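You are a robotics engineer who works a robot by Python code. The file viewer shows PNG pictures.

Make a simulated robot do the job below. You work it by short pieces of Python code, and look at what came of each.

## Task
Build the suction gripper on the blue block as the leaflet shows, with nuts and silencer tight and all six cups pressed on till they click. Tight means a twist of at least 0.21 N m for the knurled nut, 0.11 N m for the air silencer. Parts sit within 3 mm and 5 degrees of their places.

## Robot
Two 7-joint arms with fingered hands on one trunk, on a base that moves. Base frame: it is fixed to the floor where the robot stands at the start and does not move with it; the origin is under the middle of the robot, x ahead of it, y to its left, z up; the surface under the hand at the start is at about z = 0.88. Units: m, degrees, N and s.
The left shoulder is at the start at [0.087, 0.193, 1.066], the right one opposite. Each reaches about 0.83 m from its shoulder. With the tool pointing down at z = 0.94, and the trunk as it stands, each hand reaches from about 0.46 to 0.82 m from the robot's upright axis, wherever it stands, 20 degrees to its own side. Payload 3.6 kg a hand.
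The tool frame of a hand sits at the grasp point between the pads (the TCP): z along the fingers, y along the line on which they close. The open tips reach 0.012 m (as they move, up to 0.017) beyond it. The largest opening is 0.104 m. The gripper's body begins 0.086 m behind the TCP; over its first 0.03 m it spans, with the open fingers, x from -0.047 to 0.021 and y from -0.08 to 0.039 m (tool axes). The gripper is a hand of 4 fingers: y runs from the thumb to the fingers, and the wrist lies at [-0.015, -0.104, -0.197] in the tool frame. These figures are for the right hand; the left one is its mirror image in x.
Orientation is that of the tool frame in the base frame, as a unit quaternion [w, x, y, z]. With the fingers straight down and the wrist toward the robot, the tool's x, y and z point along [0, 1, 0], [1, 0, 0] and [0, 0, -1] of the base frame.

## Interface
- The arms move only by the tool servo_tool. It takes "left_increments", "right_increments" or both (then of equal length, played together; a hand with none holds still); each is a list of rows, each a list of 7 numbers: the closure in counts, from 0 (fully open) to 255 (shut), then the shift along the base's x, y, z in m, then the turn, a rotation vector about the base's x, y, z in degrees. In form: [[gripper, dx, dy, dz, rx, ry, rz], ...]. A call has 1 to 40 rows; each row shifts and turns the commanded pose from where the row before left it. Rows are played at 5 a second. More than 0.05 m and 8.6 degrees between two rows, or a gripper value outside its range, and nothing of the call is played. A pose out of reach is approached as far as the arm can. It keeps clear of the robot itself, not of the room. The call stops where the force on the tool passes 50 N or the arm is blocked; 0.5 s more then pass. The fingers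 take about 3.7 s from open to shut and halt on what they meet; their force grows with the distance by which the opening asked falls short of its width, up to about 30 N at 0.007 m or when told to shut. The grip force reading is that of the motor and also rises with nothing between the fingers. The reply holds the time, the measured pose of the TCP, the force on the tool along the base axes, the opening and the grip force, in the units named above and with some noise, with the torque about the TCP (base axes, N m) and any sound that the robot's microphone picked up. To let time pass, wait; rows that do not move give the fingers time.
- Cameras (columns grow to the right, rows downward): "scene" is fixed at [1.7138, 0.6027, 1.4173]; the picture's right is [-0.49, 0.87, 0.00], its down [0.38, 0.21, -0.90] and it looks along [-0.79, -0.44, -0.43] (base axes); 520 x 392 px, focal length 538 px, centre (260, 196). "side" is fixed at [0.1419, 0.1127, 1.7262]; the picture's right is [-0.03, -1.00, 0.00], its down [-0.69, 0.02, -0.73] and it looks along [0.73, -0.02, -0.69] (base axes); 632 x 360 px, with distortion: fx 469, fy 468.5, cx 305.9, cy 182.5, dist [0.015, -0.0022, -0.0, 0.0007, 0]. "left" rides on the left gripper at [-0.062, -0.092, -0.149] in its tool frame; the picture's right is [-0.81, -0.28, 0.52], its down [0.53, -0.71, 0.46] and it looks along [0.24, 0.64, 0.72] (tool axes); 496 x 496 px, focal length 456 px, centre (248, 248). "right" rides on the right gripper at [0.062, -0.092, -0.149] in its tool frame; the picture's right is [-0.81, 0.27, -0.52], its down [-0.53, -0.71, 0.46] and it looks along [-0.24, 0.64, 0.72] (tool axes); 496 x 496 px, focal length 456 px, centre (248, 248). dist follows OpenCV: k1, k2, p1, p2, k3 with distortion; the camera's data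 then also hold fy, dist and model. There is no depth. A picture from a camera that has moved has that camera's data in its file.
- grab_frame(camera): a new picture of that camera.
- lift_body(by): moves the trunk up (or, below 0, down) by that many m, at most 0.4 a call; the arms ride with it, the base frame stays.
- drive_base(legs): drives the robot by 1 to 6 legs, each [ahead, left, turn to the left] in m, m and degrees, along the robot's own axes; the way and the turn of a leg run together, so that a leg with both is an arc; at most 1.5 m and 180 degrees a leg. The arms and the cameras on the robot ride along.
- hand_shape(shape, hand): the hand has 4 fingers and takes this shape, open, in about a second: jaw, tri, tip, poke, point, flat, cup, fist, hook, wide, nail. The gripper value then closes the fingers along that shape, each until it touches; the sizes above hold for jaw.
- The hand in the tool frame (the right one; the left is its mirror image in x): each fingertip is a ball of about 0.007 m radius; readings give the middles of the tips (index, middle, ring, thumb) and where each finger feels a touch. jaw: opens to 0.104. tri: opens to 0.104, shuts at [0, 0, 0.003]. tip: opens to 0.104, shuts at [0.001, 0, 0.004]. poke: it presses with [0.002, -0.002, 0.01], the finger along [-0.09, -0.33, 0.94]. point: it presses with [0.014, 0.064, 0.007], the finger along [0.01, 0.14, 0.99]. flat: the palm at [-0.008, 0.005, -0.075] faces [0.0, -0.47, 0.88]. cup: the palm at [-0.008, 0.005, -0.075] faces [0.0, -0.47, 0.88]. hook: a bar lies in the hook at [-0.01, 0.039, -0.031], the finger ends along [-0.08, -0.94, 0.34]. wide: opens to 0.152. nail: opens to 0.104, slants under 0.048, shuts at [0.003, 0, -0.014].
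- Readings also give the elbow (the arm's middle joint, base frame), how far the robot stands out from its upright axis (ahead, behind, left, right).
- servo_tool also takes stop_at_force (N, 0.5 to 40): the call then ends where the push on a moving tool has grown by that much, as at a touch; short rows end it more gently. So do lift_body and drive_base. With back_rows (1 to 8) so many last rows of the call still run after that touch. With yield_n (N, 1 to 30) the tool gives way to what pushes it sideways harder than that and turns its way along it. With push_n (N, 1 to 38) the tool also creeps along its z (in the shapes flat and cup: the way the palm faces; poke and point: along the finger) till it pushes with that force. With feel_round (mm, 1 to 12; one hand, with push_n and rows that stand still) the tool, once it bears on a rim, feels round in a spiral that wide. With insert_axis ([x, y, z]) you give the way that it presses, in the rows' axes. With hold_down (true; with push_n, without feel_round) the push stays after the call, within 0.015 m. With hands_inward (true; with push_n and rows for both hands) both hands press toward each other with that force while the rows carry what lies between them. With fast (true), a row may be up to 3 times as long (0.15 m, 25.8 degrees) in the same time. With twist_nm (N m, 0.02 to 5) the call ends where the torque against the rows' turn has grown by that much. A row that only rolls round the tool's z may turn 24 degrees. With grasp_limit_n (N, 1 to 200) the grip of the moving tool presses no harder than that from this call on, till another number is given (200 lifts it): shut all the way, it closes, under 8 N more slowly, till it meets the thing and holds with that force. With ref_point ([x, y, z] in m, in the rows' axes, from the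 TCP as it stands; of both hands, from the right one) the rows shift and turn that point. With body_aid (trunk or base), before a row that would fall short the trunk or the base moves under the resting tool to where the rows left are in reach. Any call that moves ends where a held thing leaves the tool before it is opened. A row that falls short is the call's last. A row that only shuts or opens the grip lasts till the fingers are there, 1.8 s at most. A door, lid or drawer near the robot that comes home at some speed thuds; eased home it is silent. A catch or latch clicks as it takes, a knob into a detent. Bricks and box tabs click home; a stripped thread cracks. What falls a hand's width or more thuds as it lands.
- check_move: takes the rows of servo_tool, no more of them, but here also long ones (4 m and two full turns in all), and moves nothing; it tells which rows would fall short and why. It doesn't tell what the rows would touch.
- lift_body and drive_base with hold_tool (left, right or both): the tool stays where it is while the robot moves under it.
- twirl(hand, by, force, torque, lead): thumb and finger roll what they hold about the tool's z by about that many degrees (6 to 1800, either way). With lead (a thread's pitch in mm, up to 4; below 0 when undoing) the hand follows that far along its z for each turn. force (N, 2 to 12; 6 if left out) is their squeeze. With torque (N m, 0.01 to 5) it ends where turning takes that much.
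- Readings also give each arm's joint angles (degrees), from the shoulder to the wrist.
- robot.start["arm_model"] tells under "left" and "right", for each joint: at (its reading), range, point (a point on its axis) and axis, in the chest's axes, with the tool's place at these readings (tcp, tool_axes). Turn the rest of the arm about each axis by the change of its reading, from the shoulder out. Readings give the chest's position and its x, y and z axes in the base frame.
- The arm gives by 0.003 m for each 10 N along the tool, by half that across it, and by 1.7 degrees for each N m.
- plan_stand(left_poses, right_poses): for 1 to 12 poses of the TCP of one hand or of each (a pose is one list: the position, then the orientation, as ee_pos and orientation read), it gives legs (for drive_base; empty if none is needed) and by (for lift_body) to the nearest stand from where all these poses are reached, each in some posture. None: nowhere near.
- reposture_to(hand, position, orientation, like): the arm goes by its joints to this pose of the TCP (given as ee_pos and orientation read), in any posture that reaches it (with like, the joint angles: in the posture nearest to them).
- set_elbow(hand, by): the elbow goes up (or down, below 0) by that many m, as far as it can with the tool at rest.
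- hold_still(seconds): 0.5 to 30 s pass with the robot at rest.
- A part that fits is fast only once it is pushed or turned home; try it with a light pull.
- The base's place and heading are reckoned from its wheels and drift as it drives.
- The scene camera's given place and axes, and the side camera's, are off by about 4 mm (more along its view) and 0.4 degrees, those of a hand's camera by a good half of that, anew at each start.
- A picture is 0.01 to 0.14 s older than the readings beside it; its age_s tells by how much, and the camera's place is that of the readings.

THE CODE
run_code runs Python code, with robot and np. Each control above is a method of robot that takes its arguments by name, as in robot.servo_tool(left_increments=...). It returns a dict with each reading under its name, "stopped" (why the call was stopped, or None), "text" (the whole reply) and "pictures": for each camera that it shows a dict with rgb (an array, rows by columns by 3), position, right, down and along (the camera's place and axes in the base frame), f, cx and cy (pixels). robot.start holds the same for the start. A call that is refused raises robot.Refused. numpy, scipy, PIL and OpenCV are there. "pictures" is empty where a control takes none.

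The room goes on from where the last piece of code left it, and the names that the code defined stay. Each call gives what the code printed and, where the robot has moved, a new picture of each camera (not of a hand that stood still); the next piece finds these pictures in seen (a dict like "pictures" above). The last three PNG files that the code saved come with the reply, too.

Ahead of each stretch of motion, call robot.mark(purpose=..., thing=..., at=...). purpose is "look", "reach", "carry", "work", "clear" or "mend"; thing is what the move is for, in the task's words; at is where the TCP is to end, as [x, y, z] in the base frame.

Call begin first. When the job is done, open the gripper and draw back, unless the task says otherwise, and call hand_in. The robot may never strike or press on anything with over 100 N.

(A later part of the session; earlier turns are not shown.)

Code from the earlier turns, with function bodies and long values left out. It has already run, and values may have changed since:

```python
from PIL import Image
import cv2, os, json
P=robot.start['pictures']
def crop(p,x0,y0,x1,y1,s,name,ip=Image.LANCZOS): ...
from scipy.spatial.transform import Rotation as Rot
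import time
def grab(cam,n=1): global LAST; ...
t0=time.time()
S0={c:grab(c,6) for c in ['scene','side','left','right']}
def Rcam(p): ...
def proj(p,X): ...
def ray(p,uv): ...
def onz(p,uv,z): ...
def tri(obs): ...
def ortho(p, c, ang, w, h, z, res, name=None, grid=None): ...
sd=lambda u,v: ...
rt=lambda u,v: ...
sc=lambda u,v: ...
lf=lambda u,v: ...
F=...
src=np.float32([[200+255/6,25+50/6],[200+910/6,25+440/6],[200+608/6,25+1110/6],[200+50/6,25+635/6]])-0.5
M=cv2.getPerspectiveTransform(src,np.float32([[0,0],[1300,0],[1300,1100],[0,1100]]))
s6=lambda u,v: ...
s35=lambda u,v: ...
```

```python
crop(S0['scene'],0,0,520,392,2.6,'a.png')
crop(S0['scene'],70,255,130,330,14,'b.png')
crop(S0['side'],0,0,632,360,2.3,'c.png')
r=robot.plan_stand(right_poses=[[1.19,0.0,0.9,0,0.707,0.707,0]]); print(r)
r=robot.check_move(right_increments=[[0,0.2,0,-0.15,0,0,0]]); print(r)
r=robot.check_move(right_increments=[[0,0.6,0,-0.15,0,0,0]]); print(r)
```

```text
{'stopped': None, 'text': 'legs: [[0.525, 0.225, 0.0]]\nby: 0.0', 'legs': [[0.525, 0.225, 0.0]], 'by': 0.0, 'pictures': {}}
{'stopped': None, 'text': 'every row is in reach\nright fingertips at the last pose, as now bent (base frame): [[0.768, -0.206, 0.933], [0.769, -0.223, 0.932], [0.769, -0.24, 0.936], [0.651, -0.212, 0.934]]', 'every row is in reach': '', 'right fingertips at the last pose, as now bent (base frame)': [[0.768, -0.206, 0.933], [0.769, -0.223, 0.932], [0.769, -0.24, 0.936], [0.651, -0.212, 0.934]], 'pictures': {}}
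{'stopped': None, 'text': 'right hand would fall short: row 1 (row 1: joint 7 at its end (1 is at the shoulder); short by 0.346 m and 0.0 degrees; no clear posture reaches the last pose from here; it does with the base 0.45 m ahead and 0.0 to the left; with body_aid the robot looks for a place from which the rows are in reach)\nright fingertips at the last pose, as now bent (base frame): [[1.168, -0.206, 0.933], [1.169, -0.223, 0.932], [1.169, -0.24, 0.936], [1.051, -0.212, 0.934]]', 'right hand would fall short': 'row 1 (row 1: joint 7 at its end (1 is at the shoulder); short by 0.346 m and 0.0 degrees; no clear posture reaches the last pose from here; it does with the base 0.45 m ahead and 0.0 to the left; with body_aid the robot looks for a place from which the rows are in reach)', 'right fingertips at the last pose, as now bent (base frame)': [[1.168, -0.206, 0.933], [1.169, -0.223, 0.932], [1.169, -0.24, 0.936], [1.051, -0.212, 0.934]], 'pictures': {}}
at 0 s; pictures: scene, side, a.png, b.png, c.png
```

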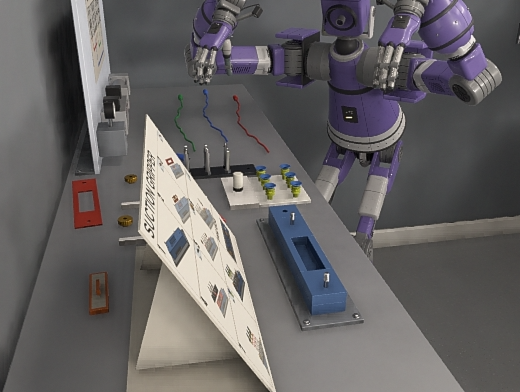

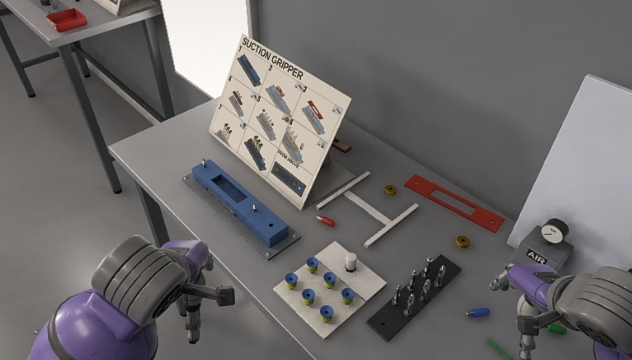

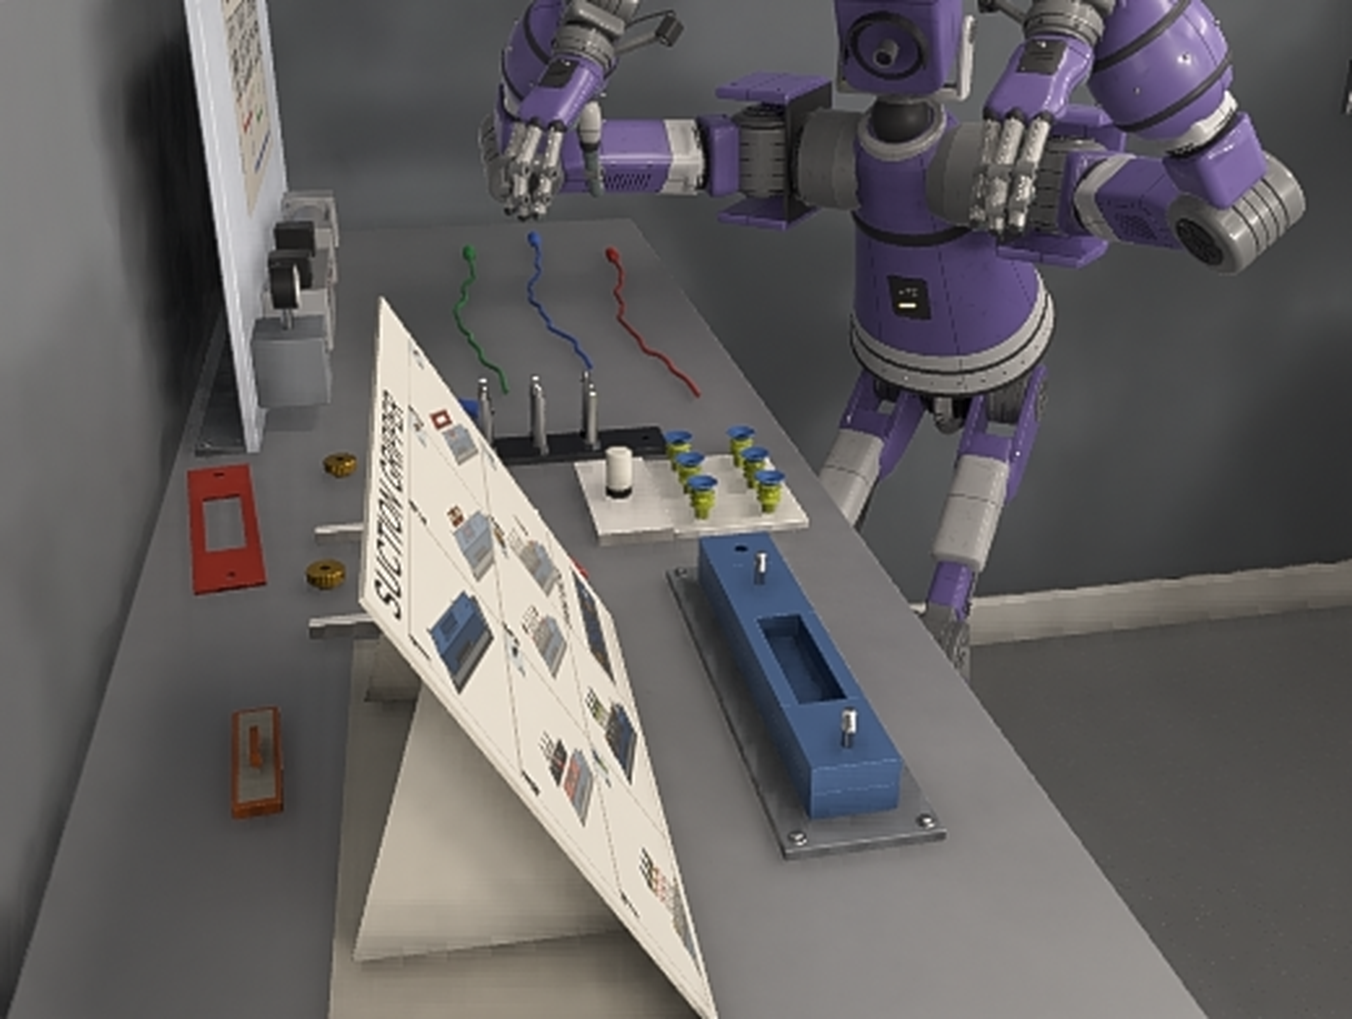

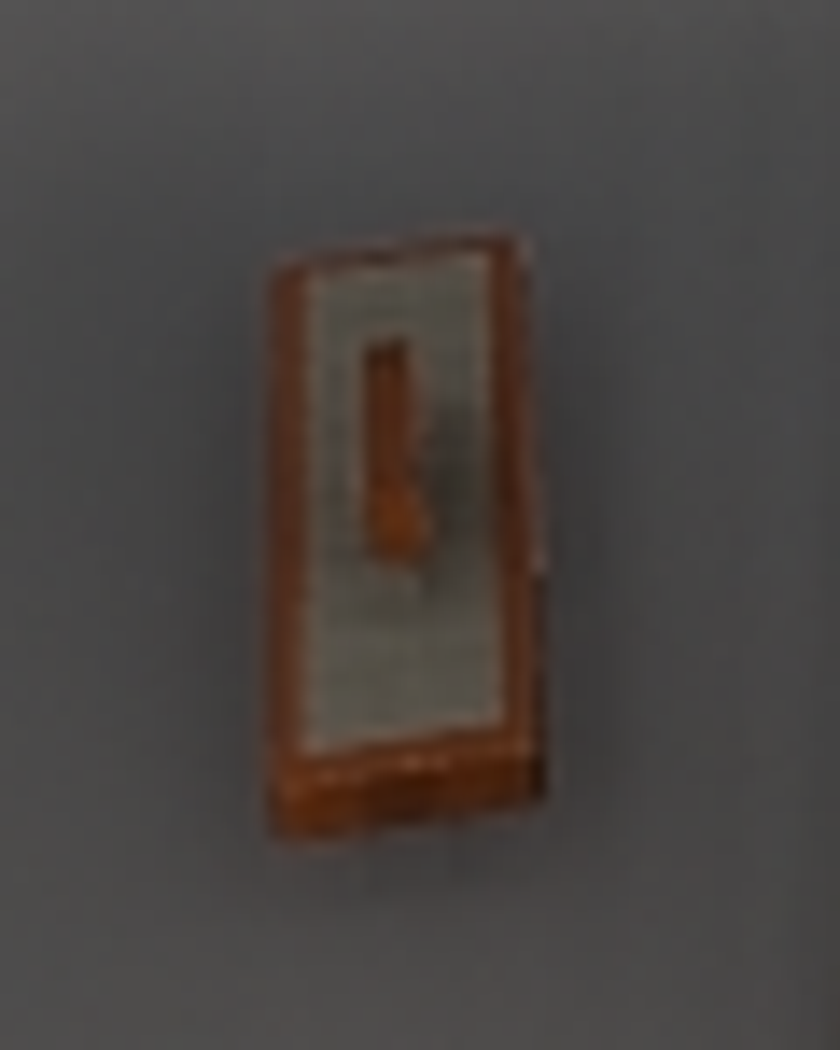

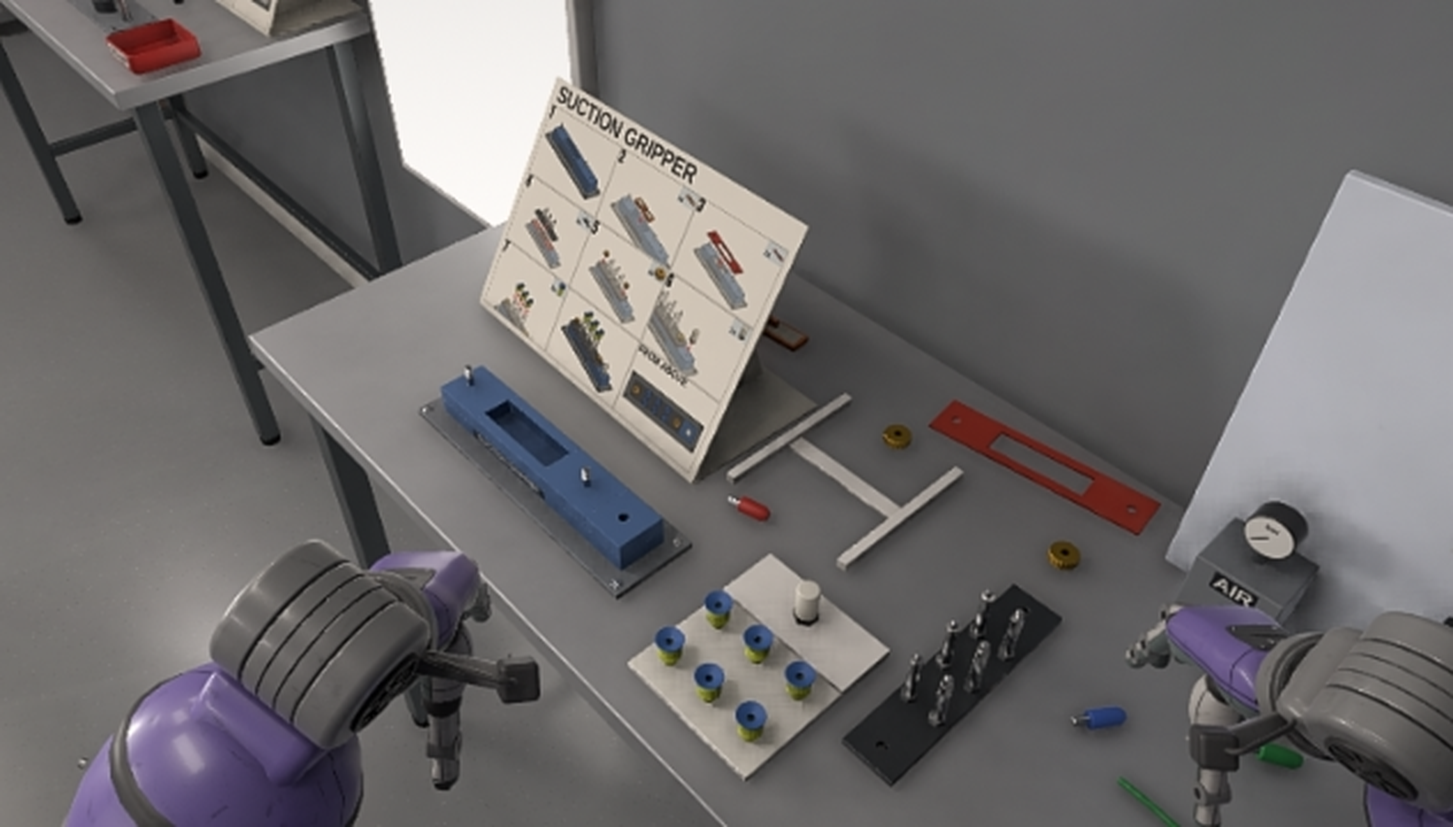

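```python
for i in range(4):
    p=robot.grab_frame(camera='right')['pictures']['right']; print(repr(p['position'].tolist()),p['right'].tolist(),p['along'].tolist())
for i in range(3):
    r=robot.hold_still(seconds=0.5)
    print(r['right_ee_pos'],r['right_orientation'],r['right_force'],r['right_wrist_torque'],r['left_ee_pos'],r['right_joint angles'],r['chest position'],r['robot x, y, heading'],r['right_fingertips'])
print(r['text'])
```

```text
[0.4181, -0.1515, 1.2327] [0.276, -0.8103, 0.5171] [0.6455, -0.2424, -0.7243]
[0.4181, -0.1515, 1.2327] [0.276, -0.8103, 0.5171] [0.6455, -0.2424, -0.7243]
[0.4181, -0.1515, 1.2327] [0.276, -0.8103, 0.5171] [0.6455, -0.2424, -0.7243]
[0.4181, -0.1515, 1.2327] [0.276, -0.8103, 0.5171] [0.6455, -0.2424, -0.7243]
[0.5094, -0.213, 1.0851] [0.0, 0.707, 0.707, 0.0] [0.3, 0.4, 0.5] [-0.03, -0.01, 0.03] [0.524, 0.2546, 1.1364] [121.6, 47.2, -40.9, 111.4, -109.6, 114.3, -131.6] [0.0709, -0.0008, 1.0772] [0.0019, -0.0012, 0.4] [[0.0048, 0.058, 0.0027], [-0.011, 0.059, 0.0037], [-0.0275, 0.0587, 0.0002], [0.0002, -0.0584, 0.0015]]
[0.5093, -0.213, 1.0852] [0.0, 0.707, 0.707, 0.0] [1.0, -0.3, 0.0] [0.01, 0.01, 0.0] [0.524, 0.2546, 1.1364] [121.6, 47.2, -40.9, 111.4, -109.6, 114.3, -131.6] [0.0709, -0.0008, 1.0772] [0.0019, -0.0012, 0.4] [[0.0048, 0.058, 0.0027], [-0.011, 0.059, 0.0037], [-0.0275, 0.0587, 0.0002], [0.0002, -0.0584, 0.0015]]
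[0.5093, -0.213, 1.0852] [0.0, 0.707, 0.707, 0.0] [0.4, -0.5, -0.1] [-0.02, 0.02, 0.01] [0.524, 0.2546, 1.1364] [121.6, 47.2, -40.9, 111.4, -109.6, 114.3, -131.6] [0.0709, -0.0008, 1.0772] [0.0019, -0.0012, 0.4] [[0.0048, 0.058, 0.0027], [-0.011, 0.059, 0.0037], [-0.0275, 0.0587, 0.0002], [0.0002, -0.0584, 0.0015]]
t: 1.5
left_ee_pos: [0.524, 0.2546, 1.1364]
left_orientation: [0.0, 0.707, 0.707, 0.0]
left_force: [1.5, 0.6, -0.4]
left_mean force: [-0.03, 0.26, -0.34]
left_wrist_torque: [-0.03, 0.04, 0.03]
left_width: 0.1039
left_grasp_force: 0.1
left_shape: jaw
left_fingertips: [[-0.007, 0.058, 0.0024], [0.0112, 0.059, 0.0046], [0.028, 0.0598, 0.0], [0.0, -0.0596, 0.002]]
left_joint angles: [129.6, 48.1, -41.7, 99.4, 71.5, -115.2, 38.2]
left_elbow: [0.3066, 0.4146, 1.1069]
right_ee_pos: [0.5093, -0.213, 1.0852]
right_orientation: [0.0, 0.707, 0.707, 0.0]
right_force: [0.4, -0.5, -0.1]
right_mean force: [0.27, -0.19, -0.17]
right_wrist_torque: [-0.02, 0.02, 0.01]
right_width: 0.1036
right_grasp_force: 0.1
right_shape: jaw
right_fingertips: [[0.0048, 0.058, 0.0027], [-0.011, 0.059, 0.0037], [-0.0275, 0.0587, 0.0002], [0.0002, -0.0584, 0.0015]]
right_joint angles: [121.6, 47.2, -40.9, 111.4, -109.6, 114.3, -131.6]
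right_elbow: [0.3146, -0.4069, 1.0742]
trunk travel left (down, up): [-0.295, 0.241]
robot x, y, heading: [0.0019, -0.0012, 0.4]
stands out: [0.599, 0.285, 0.49, 0.487]
chest position: [0.0709, -0.0008, 1.0772]
chest axes: [[0.8241, 0.0, -0.5665], [0.0, 1.0, 0.0], [0.5665, 0.0, 0.8241]]
at 2 s; pictures: scene, side
```

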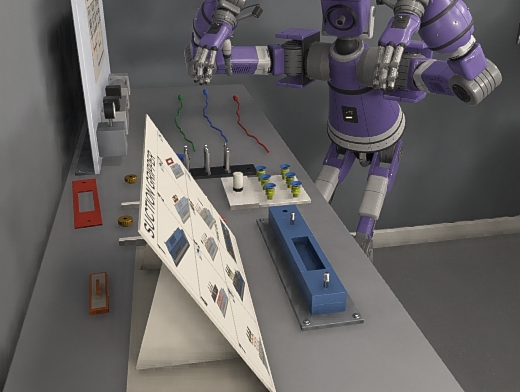

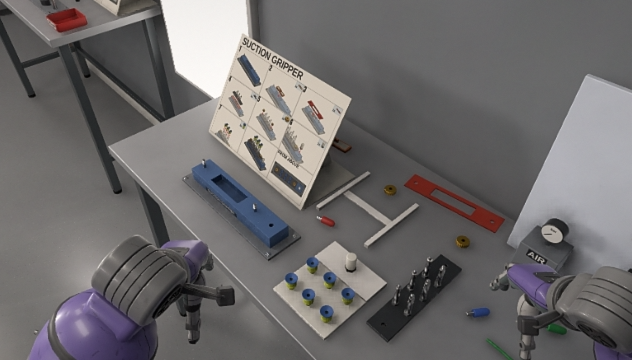

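```python
from scipy.optimize import least_squares
lraw=lambda u,v:(S0['left'],np.array([u,v],float))
F.pop('ph2'); 
F.update({'tr1':[sd(661,445),rt(194,108),sc(852,381),lraw(457,69)],
'tr2':[sd(867,610),sc(804,240)],
'tr3':[sd(412,634),sc(1255,350),lraw(401,216)],
'h1':[sd(775,460),rt(412,286)],'h2':[sd(985,292),rt(980,385)],'h3':[sd(997,300),rt(990,408)],'h4':[sd(791,164),rt(836,35)],'h5':[sd(802,171),rt(843,53)],
'pc1':[sd(1086,497),rt(891,732)],'pc2':[sd(1168,556),rt(953,908)],
'sc1':[sd(388,497),lf(883,672)],'sc2':[sd(499,425),lf(984,445),sc(1009,451)],'sc3':[sd(63,193),lf(133,610),s35(1037,755)],
'gw1':[sd(1040,258),rt(1100,427),sc(175,400)],'gw2':[sd(1064,234),rt(1163,430),sc(96,408)],
'gc3':[sd(1303,408),sc(178,243)],'gc4':[sd(1340,357),sc(61,255)],
'pk1':[sd(164,198),lf(247,509),s35(929,589)],'pk2':[sd(202,176),lf(288,439),s35(859,597)],'pk3':[sd(310,268),lf(516,436),s35(810,482)],
'bk3':[sd(88,155),lf(117,530),s35(1002,672)],'bk4':[sd(160,116),lf(181,416),s35(883,683)],
'lTL':[s6(255,50),s35(277,460)],'lTR':[s6(910,440),s35(303,48)],'lBL':[s6(50,635),lf(122,328)],'lBR':[s6(608,1110),lf(910,295)],
'cupa':[sd(570,527),sc(1051,277),lraw(447.5,122.5)],'cupb':[sd(486,592),sc(1181,268),lraw(427.5,174)],
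'cupc':[sd(639,589),sc(1027,233)],'cupd':[sd(554,656),sc(1152,223),lraw(486.5,178.5)],
'cupe':[sd(712,653),sc(1004,191)],'cupf':[sd(627,724),sc(1125,181)],
})
def adj(p,d):
    q=dict(p); R=Rcam(p); q['position']=p['position']+R@d[:3]; R2=R@Rot.from_rotvec(d[3:6]).as_matrix()
    q['right'],q['down'],q['along']=R2.T; return q
cams=['scene','side','left','right']; keys=list(F)
def res(x):
    C={c:adj(S0[c],x[6*i:6*i+6]) for i,c in enumerate(cams)}; out=[]
    for j,k in enumerate(keys):
        X=x[24+3*j:27+3*j]
        for p,uv in F[k]: out+=list((proj(C[p['cam']],X)[0]-uv)/0.4)
    for i,c in enumerate(cams):
        s=1 if i<2 else .55
        out+=list(x[6*i:6*i+3]/(np.array([.0025,.0025,.004])*s))+list(x[6*i+3:6*i+6]/(np.radians(.3)*s))
    return np.array(out)
x0=np.concatenate([np.zeros(24)]+[tri(F[k])[0] for k in keys])
s=least_squares(res,x0,loss='soft_l1',x_scale=0.001)
D0={c:s.x[6*i:6*i+6] for i,c in enumerate(cams)}
for c in cams: print(c,D0[c][:3]*1000,np.degrees(D0[c][3:]))
C0={c:adj(S0[c],D0[c]) for c in cams}
X0={k:s.x[24+3*j:27+3*j] for j,k in enumerate(keys)}
d=X0['stud1top']-X0['silhole']; TH=np.degrees(np.arctan2(d[1],d[0])); print(TH)
TH=41.0
eL=np.array([np.cos(np.radians(TH)),np.sin(np.radians(TH)),0]); eA=np.array([eL[1],-eL[0],0]); eZ=np.array([0,0,1.]); RT=np.stack([eA,eL,eZ],1)
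toT=lambda X:np.asarray(X)@RT
toB=lambda X:np.asarray(X)@RT.T
for k in keys: print(k,X0[k],toT(X0[k]),[np.round(proj(C0[p['cam']],X0[k])[0]-uv,1).tolist() for p,uv in F[k]])
z0=.882
s26=lambda u,v:np.array([u/2.6,v/2.6]); s23=lambda u,v:np.array([u/2.3,v/2.3])
print('back edge',[toT(onz(C0['scene'],s26(*q),z0)) for q in [(10,1010),(160,520)]],[toT(onz(C0['side'],s23(*q),z0)) for q in [(800,280),(1180,507)]])
print('front edge',[toT(onz(C0['scene'],s26(*q),z0)) for q in [(1210,1015),(632,220)]],[toT(onz(C0['side'],s23(*q),z0)) for q in [(250,338),(722,822)]])
print('leaf base',[toT(onz(C0['scene'],s26(*q),z0+.003)) for q in [(330,1010),(357,640),(355,960),(366,700)]])
print('panel',toT(onz(C0['side'],s23(1168,556),z0+.003)),toT(onz(C0['scene'],s26(258,450),z0+.003)),toT(onz(C0['scene'],s26(196,452),z0+.003)))
print('filter',[toT(onz(C0['scene'],np.array([70+u/14,255+v/14]),z)) for u,v,z in [(272,848,z0),(548,800,z0),(270,785,.890),(545,742,.890),(272,260,.890),(525,232,.890),(395,565,.89),(388,490,.9),(385,342,.9),(388,490,.902),(385,342,.902)]])
```

```text
scene [-0.5481 -1.2276 -1.7858] [ 0.0148 -0.3416 -0.353 ]
side [ 0.5838  0.5771 -2.2926] [ 0.015   0.1057 -0.2229]
left [0.9882 0.2702 2.6742] [-0.1499  0.2587  0.3038]
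right [-0.1648 -0.8626 -1.4712] [ 0.0784  0.0251 -0.0175]
41.120058655585005
nutA [ 0.9924 -0.1293  0.8949] [0.7487 0.6641 0.8949] [[0.0, 0.0], [0.0, -0.0], [0.0, 0.0]]
nutB [ 0.8197 -0.269   0.8944] [0.7408 0.4422 0.8944] [[0.1, 0.1], [-0.0, -0.1], [0.0, 0.0]]
gh1 [ 1.0241 -0.2032  0.8837] [0.8252 0.6396 0.8837] [[-0.0, 0.2], [0.1, -0.1], [-0.1, -0.0]]
gh2 [ 0.8853 -0.3598  0.8834] [0.8524 0.4321 0.8834] [[0.0, -0.0], [0.0, 0.0]]
gc1 [ 1.0181 -0.1703  0.8818] [0.7964 0.6567 0.8818] [[-0.0, 0.3], [0.0, -0.1], [-0.1, -0.0]]
gc2 [ 1.0592 -0.2077  0.8828] [0.8516 0.6631 0.8828] [[-0.3, -0.1], [-0.0, 0.1], [-0.1, -0.2]]
silhole [0.8487 0.1696 0.9249] [0.4288 0.7518 0.9249] [[-0.0, 0.1], [-0.0, -0.0], [0.0, 0.0]]
stud2top [0.892  0.2075 0.9496] [0.4286 0.8094 0.9496] [[0.2, -0.4], [0.0, 0.2], [0.0, -0.0]]
stud1top [1.0497 0.345  0.9499] [0.4283 1.0186 0.9499] [[-0.0, 0.1], [0.0, -0.1], [0.1, 0.0]]
sil [ 0.7493 -0.0038  0.9332] [0.4944 0.563  0.9332] [[0.2, 0.8], [-0.0, -0.2], [-0.2, 0.2]]
ph1 [ 0.6166 -0.0562  0.8876] [0.4469 0.4285 0.8876] [[-0.1, 0.0], [-0.1, -0.0]]
blkc1 [0.8112 0.172  0.9237] [0.4024 0.7251 0.9237] [[-0.3, -0.1], [0.0, 0.1], [-1.0, -0.2]]
blkc2 [0.8465 0.1312 0.9247] [0.4563 0.7249 0.9247] [[-0.8, -0.6], [0.3, 0.0], [0.1, 0.0]]
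fil1 [ 1.1522 -0.0269  0.8889] [0.7763 0.8519 0.8889] [[-0.7, 0.4], [-0.3, -0.2]]
fil2 [ 1.1719 -0.0488  0.89  ] [0.8057 0.8525 0.89  ] [[0.2, -0.2], [0.1, 0.1]]
tr1 [0.8273 0.024  0.8913] [0.5246 0.6401 0.8913] [[-0.3, -0.5], [0.1, 0.2], [-0.1, -0.5], [-0.0, 0.2]]
tr2 [ 0.7113 -0.0774  0.8916] [0.525  0.486  0.8916] [[0.0, -0.0], [0.1, 0.0]]
tr3 [0.7046 0.1625 0.8872] [0.3396 0.6384 0.8872] [[0.3, 0.0], [0.2, 0.0], [-0.0, -0.0]]
h1 [ 0.8229 -0.0424  0.8884] [0.5718 0.5933 0.8884] [[0.2, -2.4], [-0.2, 0.1]]
h2 [ 0.9424 -0.1856  0.892 ] [0.7584 0.5895 0.892 ] [[-0.1, 0.1], [0.0, -0.0]]
h3 [ 0.9362 -0.1921  0.8914] [0.7592 0.5805 0.8914] [[0.0, -0.0], [-0.0, 0.0]]
h4 [ 1.0648 -0.0806  0.8911] [0.7594 0.7507 0.8911] [[0.1, -0.1], [-0.1, 0.0]]
h5 [ 1.0564 -0.0866  0.892 ] [0.7584 0.7405 0.892 ] [[-0.0, 0.0], [0.0, -0.0]]
pc1 [ 0.7837 -0.211   0.8909] [0.6734 0.453  0.8909] [[-0.0, 0.0], [0.0, -0.0]]
pc2 [ 0.7471 -0.2484  0.8851] [0.6776 0.4009 0.8851] [[0.0, -0.0], [-0.0, 0.0]]
sc1 [0.7779 0.1764 0.9081] [0.3772 0.7028 0.9081] [[0.3, 0.4], [-0.2, -0.1]]
sc2 [0.8477 0.1151 0.8891] [0.4692 0.7153 0.8891] [[0.4, -1.0], [0.0, 0.2], [0.1, -0.0]]
sc3 [1.0505 0.399  0.8895] [0.3881 1.0546 0.8895] [[0.4, -0.6], [-0.1, 0.4], [-0.0, -0.0]]
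gw1 [ 0.9798 -0.2298  0.8833] [0.8162 0.5888 0.8833] [[-0.0, 0.1], [0.0, -0.0], [-0.0, 0.0]]
gw2 [ 1.0032 -0.2513  0.8834] [0.8478 0.5923 0.8834] [[0.3, -0.4], [0.1, -0.0], [0.6, 0.4]]
gc3 [ 0.8522 -0.3567  0.8827] [0.8283 0.4091 0.8827] [[-0.2, 0.2], [-0.2, -0.2]]
gc4 [ 0.8928 -0.393   0.8828] [0.8823 0.416  0.8828] [[0.1, -0.2], [0.2, 0.1]]
pk1 [1.0025 0.3242 0.9254] [0.413  0.9693 0.9254] [[-0.3, 0.2], [0.1, -0.4], [0.2, 0.1]]
pk2 [1.0235 0.3002 0.9249] [0.4448 0.9694 0.9249] [[0.8, 0.1], [0.0, -0.3], [1.7, 0.1]]
pk3 [0.9394 0.2285 0.9253] [0.4439 0.8588 0.9253] [[0.0, 0.1], [-0.1, 0.1], [-0.3, -0.1]]
bk3 [1.0466 0.378  0.9244] [0.4014 1.0379 0.9244] [[-0.1, -0.2], [0.0, 0.2], [-0.2, -0.0]]
bk4 [1.0821 0.3365 0.9257] [0.4559 1.0374 0.9257] [[-0.3, 0.0], [0.1, -0.1], [0.0, 0.0]]
lTL [1.3503 0.2509 1.1439] [0.6965 1.1836 1.1439] [[-0.1, 0.1], [-0.0, -0.0]]
lTR [ 1.0256 -0.0155  1.1455] [0.6845 0.7639 1.1455] [[0.0, -0.0], [0.0, 0.0]]
lBL [1.2671 0.3696 0.8785] [0.5524 1.1987 0.8785] [[0.0, -0.0], [-0.0, 0.0]]
lBR [0.9383 0.0991 0.8779] [0.5408 0.7732 0.8779] [[-0.0, -0.0], [0.0, 0.0]]
cupa [0.7457 0.0792 0.9203] [0.4294 0.6147 0.9203] [[-0.1, 0.6], [0.2, 0.2], [-0.0, -0.3]]
cupb [0.7063 0.1238 0.9201] [0.3699 0.6143 0.9201] [[-0.1, 0.3], [-0.2, -0.1], [-0.1, -0.0]]
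cupc [0.707  0.0448 0.9203] [0.43   0.563  0.9203] [[-0.0, 0.0], [-0.0, -0.0]]
cupd [0.6679 0.0903 0.9205] [0.37   0.5633 0.9205] [[-0.2, -0.1], [0.0, 0.1], [0.1, -0.0]]
cupe [0.6679 0.0106 0.9202] [0.4302 0.511  0.9202] [[0.1, -0.0], [0.1, 0.0]]
cupf [0.6285 0.0557 0.9208] [0.3703 0.5108 0.9208] [[-0.0, 0.0], [-0.0, -0.0]]
back edge [array([0.896 , 1.1005, 0.882 ]), array([0.895 , 0.5195, 0.882 ])] [array([0.8895, 0.9483, 0.882 ]), array([0.8933, 0.4011, 0.882 ])]
front edge [array([0.298, 1.222, 0.882]), array([ 0.3067, -0.4681,  0.882 ])] [array([0.2984, 1.3203, 0.882 ]), array([0.3012, 0.4728, 0.882 ])]
leaf base [array([0.7361, 1.1351, 0.885 ]), array([0.7245, 0.7662, 0.885 ]), array([0.7239, 1.1017, 0.885 ]), array([0.718 , 0.8494, 0.885 ])]
panel [0.8211 0.3741 0.885 ] [0.8206 0.3817 0.885 ] [0.8791 0.3754 0.885 ]
filter [array([0.7979, 0.964 , 0.882 ]), array([0.7678, 0.9611, 0.882 ]), array([0.7971, 0.9631, 0.89  ]), array([0.7672, 0.961 , 0.89  ]), array([0.8057, 0.854 , 0.89  ]), array([0.775 , 0.8536, 0.89  ]), array([0.7862, 0.923 , 0.89  ]), array([0.7858, 0.9221, 0.9   ]), array([0.7883, 0.8907, 0.9   ]), array([0.7854, 0.9251, 0.902 ]), array([0.7879, 0.8938, 0.902 ])]
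at 2 s; pictures: none, as the robot has not moved
```

```python
AM=robot.start['arm_model']
def fk(hand,q):
    m=AM[hand]; R=np.eye(3); t=np.zeros(3); Ts=[]
    for i in range(7):
        a=np.array(m['axis'][i]); a/=np.linalg.norm(a); p=np.array(m['point'][i]); th=np.radians(q[i]-m['at'][i])
        K=np.array([[0,-a[2],a[1]],[a[2],0,-a[0]],[-a[1],a[0],0]]); Ri=np.eye(3)+np.sin(th)*K+(1-np.cos(th))*K@K
        t=t+R@(p-Ri@p); R=R@Ri; Ts.append((R,t))
    pts=np.array([Ts[i][0]@np.array(m['point'][i])+Ts[i][1] for i in range(7)])
    axs=np.array([Ts[i][0]@np.array(m['axis'][i]) for i in range(7)])
    return R@np.array(m['tcp'])+t, R@np.array(m['tool_axes']).T, pts, axs
def chest(r): return np.array(r['chest position']),np.array(r['chest axes']).T
def fkw(hand,q,ch):
    p,R,pts,axs=fk(hand,q); return ch[0]+ch[1]@p,ch[1]@R,ch[0]+pts@ch[1].T,axs@ch[1].T
def spheres(hand,q,ch):
    p,R,pts,axs=fkw(hand,q,ch); m=1 if hand=='right' else -1
    W=pts[5]; fa=(pts[5]-pts[4]); fa/=np.linalg.norm(fa); S=[]
    for s_ in (-.02,.02): S.append((W+s_*axs[5],.05,'wrist'))
    for d_,r_ in [(.05,.06),(.09,.073),(.13,.075),(.17,.066),(.23,.055)]: S.append((W-d_*fa,r_,'fore'))
    for s_ in (-.025,.025): S.append((pts[3]+s_*axs[3],.058,'elbow'))
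    for t_ in (.25,.5,.75): S.append((pts[1]*(1-t_)+pts[3]*t_,.065,'upper'))
    for v,r_,n in [([-.015,-.07,-.152],.042,'flange'),([-.015,-.05,-.125],.04,'flange'),([-.012,-.025,-.095],.04,'palm'),([-.012,.005,-.078],.036,'palm'),([.064,-.1,-.158],.02,'cam'),([.04,-.09,-.15],.012,'cam')]:
        S.append((p+R@(np.array(v)*[m,1,1]),r_,n))
    return S
def overlay(p,S,s,name):
    im=np.array(Image.fromarray(np.clip(p['rgb'],0,255).astype(np.uint8)).resize((int(p['rgb'].shape[1]*s),int(p['rgb'].shape[0]*s)),Image.LANCZOS))
    for c,r_,n in S:
        uv=proj(p,c)[0]*s; z=(c-p['position'])@p['along']
        if z>0: cv2.circle(im,(int(uv[0]),int(uv[1])),max(1,int(r_/z*p['f']*s)),(255,255,0),1)
    Image.fromarray(im).save(name)
r0=r; ch0=chest(r0)
S=spheres('right',r0['right_joint angles'],ch0)+spheres('left',r0['left_joint angles'],ch0)
overlay(C0['scene'],S,2.5,'a.png'); overlay(C0['side'],S,2.2,'b.png')
print(fkw('right',r0['right_joint angles'],ch0)[:3])
# pocket depth
for z in (.915,.91,.905,.90): print(z,toT(onz(C0['left'],lf(312,470)[1],z)))
crop(S0['left'],180,95,280,145,12,'c.png')
```

```text
(array([ 0.5101, -0.213 ,  1.0855]), array([[-0.0017,  1.0001, -0.0004],
       [ 1.    ,  0.0017,  0.    ],
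       [ 0.0001, -0.0004, -1.0001]]), array([[ 0.0874, -0.1254,  1.0659],
       [ 0.0874, -0.1934,  1.0659],
       [ 0.1509, -0.2621,  1.0626],
       [ 0.3142, -0.4094,  1.0764],
       [ 0.3597, -0.3617,  1.1472],
       [ 0.4057, -0.2281,  1.2828],
       [ 0.4388, -0.2281,  1.2389]]))
0.915 [0.4384 0.9608 0.915 ]
0.91 [0.4425 0.9677 0.91  ]
0.905 [0.4466 0.9745 0.905 ]
0.9 [0.4507 0.9814 0.9   ]
at 2 s; pictures: a.png, b.png, c.png
```

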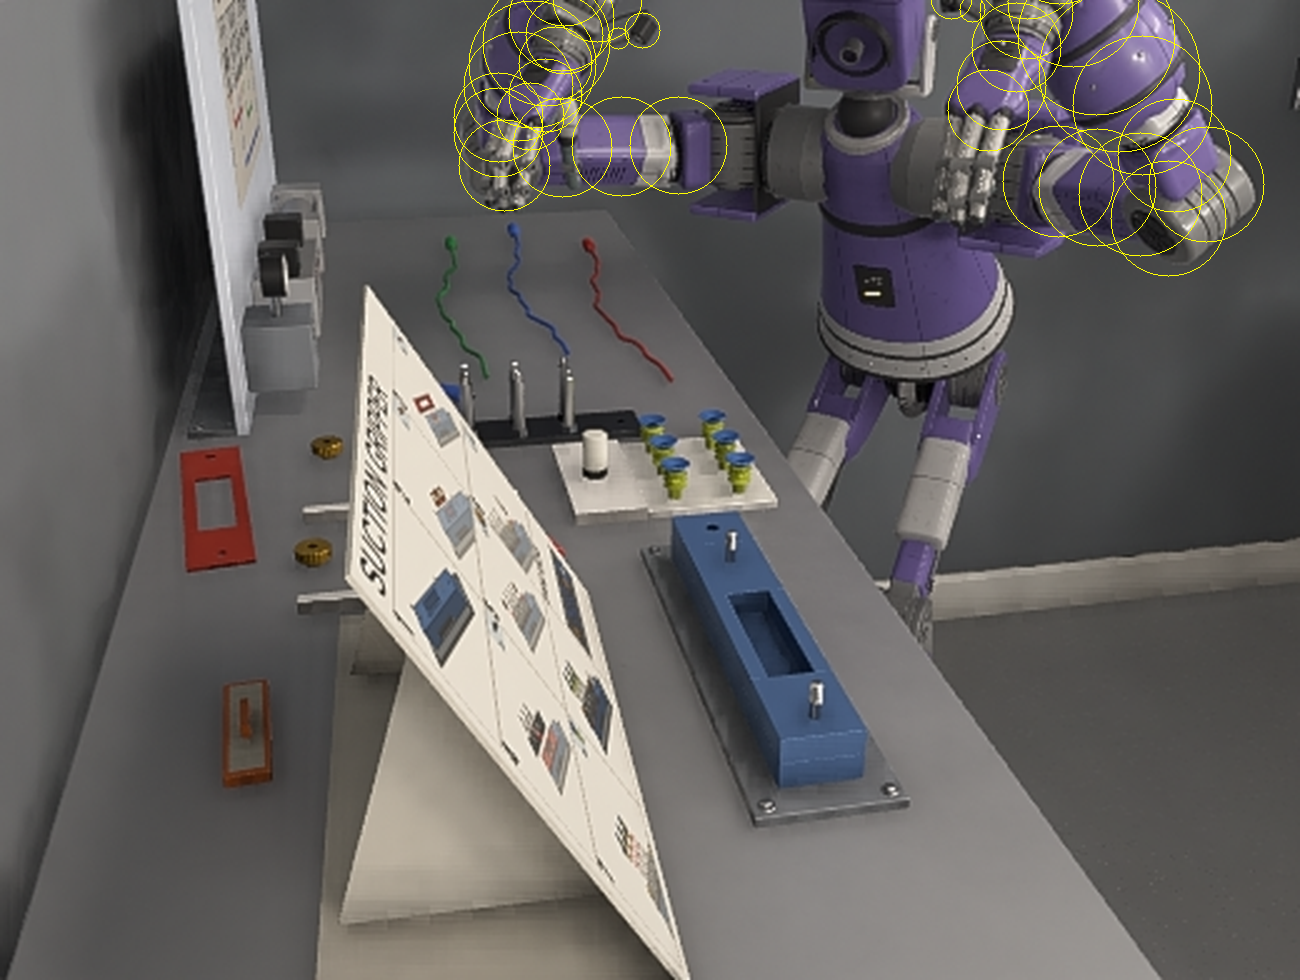

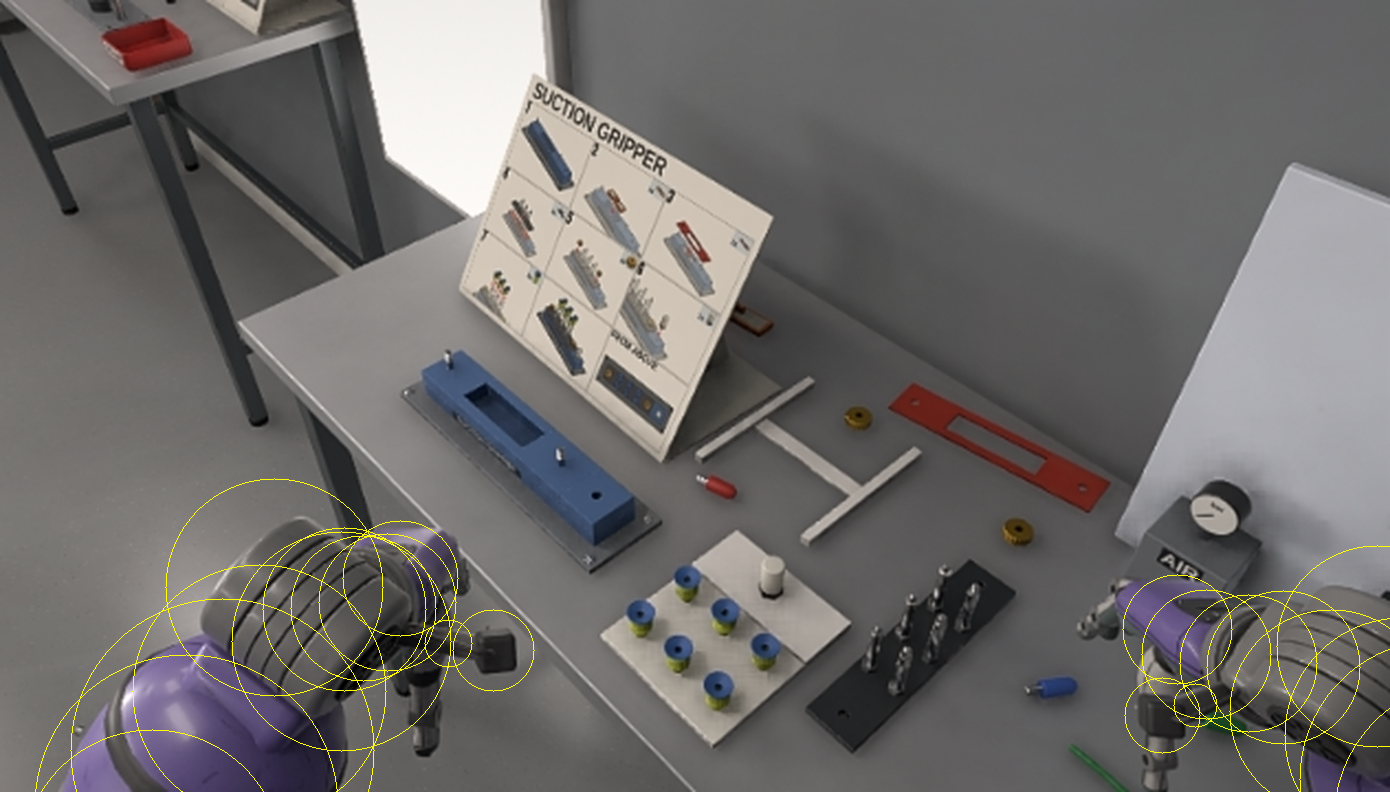

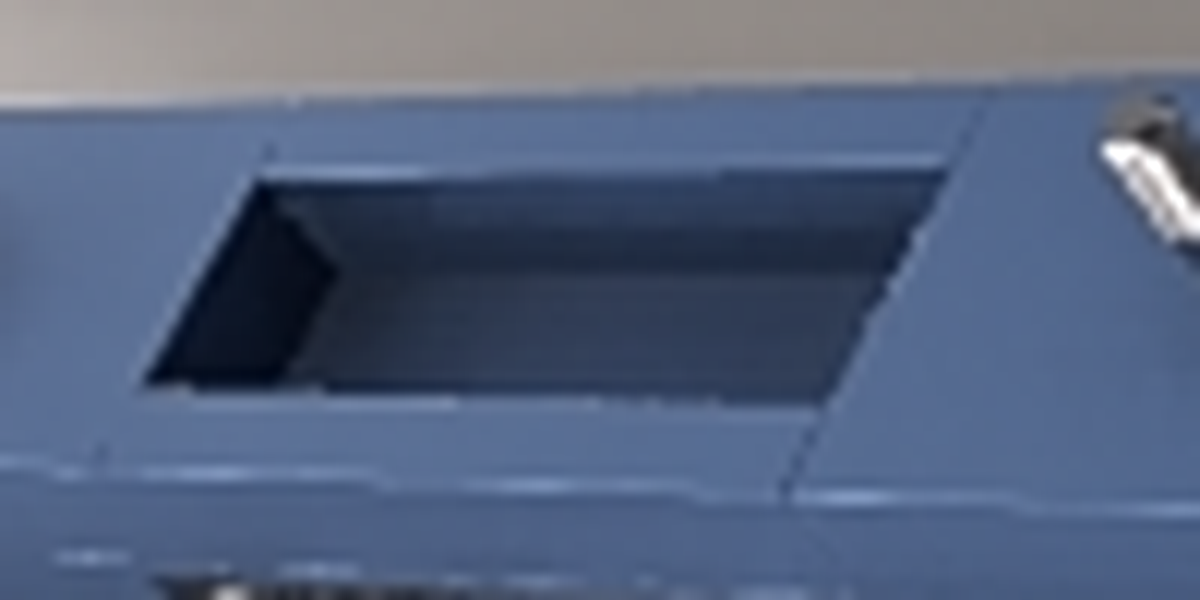

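```python
def onplane(p,uv,n,dd):
    d=ray(p,uv); return p['position']+d*(dd-p['position']@n)/(d@n)
print('rib',toT(onplane(C0['scene'],s26(421,683),eL,1.10)))
LO=np.array([0.539,0.768,0.881]); LU=np.array([0.012,0.42,0]); LU/=np.linalg.norm(LU); LV=np.array([0.6845,0.7639,1.1455])-LO; LH=np.linalg.norm(LV); LV/=LH; LN=np.cross(LU,LV)
def dbox(P,lo,hi):
    d=np.maximum(np.array(lo)-P,P-np.array(hi)); return np.linalg.norm(np.maximum(d,0),axis=1)+np.minimum(d.max(1),0)
def sdf(P):
    Q=(P-LO)@np.stack([LU,LV,LN],1)
    D={'leaf':dbox(Q,[0,0,0],[.42,LH,.005]),'wall':0.893-P[:,0],'table':dbox(P,[.3,-.5,.85],[.9,1.33,.881]),
       'panel':dbox(P,[.815,-.3,.88],[.9,.382,1.4]),'air':dbox(P,[.745,-.2,.88],[.83,.35,1.06]),
       'stems':dbox(P,[.5,.40,.88],[.62,.45,.95]),'tray':dbox(P,[.35,.49,.88],[.51,.63,.935]),'block':dbox(P,[.4,.725,.88],[.456,1.04,.95])}
    n=np.array([RIBN[0],0,RIBN[1]])
    a=np.maximum((P-[.72,0,.885])@n,-Q[:,2]); b=np.abs(P[:,1]-.848)-.003
    D['rib']=np.hypot(np.maximum(a,0),np.maximum(b,0))+np.minimum(np.maximum(a,b),0)
    return D
rb=toT(onplane(C0['scene'],s26(421,683),eL,1.10)); v=np.array([rb[2]-.885,.724-rb[0]]); RIBN=v/np.linalg.norm(v); print(RIBN,LN)
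def Rz(a): return Rot.from_euler('z',a,degrees=True).as_matrix()
def Rx(a): return Rot.from_euler('x',a,degrees=True).as_matrix()
def Ry(a): return Rot.from_euler('y',a,degrees=True).as_matrix()
RD=np.array([[0,1,0],[1,0,0],[0,0,-1.]])
def chT(A,L,h,dz=0): return np.array([A,L,0])+Rz(h)@np.array([.069,0,1.0772+dz]),Rz(h)@ch0[1]
def clear(hand,q,ch,verbose=False):
    S=spheres(hand,q,ch); Pn=np.array([s_[0] for s_ in S]); rr=np.array([s_[1] for s_ in S]); D=sdf(Pn)
    M=np.stack([v-rr for v in D.values()])
    if verbose:
        o=np.dstack(np.unravel_index(np.argsort(M.ravel()),M.shape))[0][:verbose]
        return [(list(D)[i],S[j][2],round(float(M[i,j]),3)) for i,j in o]
    return M.min(0)
from scipy.optimize import minimize
LIM=np.array(AM['right']['range'])
def optgrasp(tcp,Rt,Amax=0.14,dz=0,hand='right',tries=3):
    best=None
    for t_ in range(tries):
        x0=np.r_[np.array([120,30,-30,60,-100,60,-100])+np.random.randn(7)*15,.1,.55,20,0]/np.r_[[100]*7,1,1,100,1]
        def un(x): return x[:7]*100,chT(x[7],x[8],x[9]*100,dz)
        def eq(x):
            q,ch=un(x); p,R,_,_=fkw(hand,q,ch); return np.r_[p-tcp,0.2*Rot.from_matrix(R@Rt.T).as_rotvec()]
        def iq(x):
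            q,ch=un(x); return clear(hand,q,ch)-x[10]
        b=[((l+8)/100,(h-8)/100) for l,h in LIM]+[(-.2,Amax),(0,1.2),(-.3,.8),(-1,1)]
        s_=minimize(lambda x:-x[10],x0,constraints=[{'type':'eq','fun':eq},{'type':'ineq','fun':iq}],bounds=b,method='SLSQP',options={'maxiter':60})
        if np.abs(eq(s_.x)).max()<1e-3 and (best is None or s_.x[10]>best[10]): best=s_.x
    if best is None: return None
    q,ch=un(best); return np.round(q),best[7:10],clear(hand,q,ch,3)
fin=np.array([.7865,.908,.899])
t0=time.time()
for roll in (30,45,60):
  for pitch,yaw in ((0,0),(8,0),(0,10)):
    Rt=Rz(4+yaw)@Ry(pitch)@Rx(roll)@RD
    print('across',roll,pitch,yaw,optgrasp(fin,Rt,tries=1))
for lean in (0,15,30):
    Rt=Rz(4)@Rx(lean)@Rz(90)@RD
    print('along',lean,optgrasp(fin,Rt,tries=1))
print(time.time()-t0)
```

```text
rib [0.677  1.1    1.0507]
[0.9621 0.2727] [ 0.8757 -0.025  -0.4821]
across 30 0 0 (array([ 128.,   47.,  -96.,   85., -127.,   60.,  -73.]), array([0.1395, 0.5181, 0.4953]), [('leaf', 'wrist', -0.018), ('leaf', 'fore', -0.015), ('leaf', 'wrist', -0.003)])
across 30 8 0 (array([  58.,  114.,  -60.,   72.,  -49.,   29., -139.]), array([-0.0075,  0.6739,  0.7992]), [('leaf', 'fore', -0.047), ('leaf', 'fore', -0.045), ('leaf', 'fore', -0.008)])
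across 30 0 10 (array([ 160.,   67., -138.,   91., -116.,   43.,  -77.]), array([0.14  , 0.4749, 0.685 ]), [('leaf', 'wrist', 0.001), ('leaf', 'fore', 0.002), ('rib', 'cam', 0.008)])
across 45 0 0 (array([ 118.,   27.,  -83.,   49., -134.,   44.,  -74.]), array([0.1382, 0.3383, 0.5582]), [('rib', 'cam', 0.002), ('leaf', 'wrist', 0.002), ('stems', 'elbow', 0.008)])
across 45 8 0 (array([ 113.,   44.,  -67.,   45., -103.,   44., -118.]), array([-0.0083,  0.5607,  0.4957]), [('leaf', 'wrist', 0.005), ('leaf', 'fore', 0.005), ('leaf', 'fore', 0.01)])
across 45 0 10 (array([  32.,   88.,   -3.,  108., -108.,   31., -103.]), array([0.1298, 0.7414, 0.4765]), [('rib', 'cam', 0.022), ('leaf', 'wrist', 0.024), ('stems', 'elbow', 0.026)])
across 60 0 0 (array([ 114.,   20.,  -57.,   10.,  -90.,   22., -142.]), array([0.0112, 0.4116, 0.5319]), [('table', 'palm', 0.011), ('tray', 'elbow', 0.011), ('table', 'palm', 0.015)])
across 60 8 0 (array([ 117.,   37.,  -89.,   62., -101.,   23.,  -94.]), array([0.0465, 0.5887, 0.3423]), [('table', 'palm', 0.01), ('stems', 'elbow', 0.011), ('tray', 'elbow', 0.016)])
across 60 0 10 (array([ 114.,   52.,  -87.,   67.,  -61.,   19., -145.]), array([0.0384, 0.6569, 0.3759]), [('table', 'palm', 0.011), ('tray', 'elbow', 0.011), ('stems', 'elbow', 0.015)])
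along 0 None
along 15 None
along 30 (array([ 139.,   23., -139.,   55., -155.,  -60., -106.]), array([0.1399, 0.8349, 0.1097]), [('wall', 'wrist', 0.024), ('wall', 'wrist', 0.033), ('leaf', 'fore', 0.038)])
3.4654529094696045
at 2 s; pictures: none, as the robot has not moved
```

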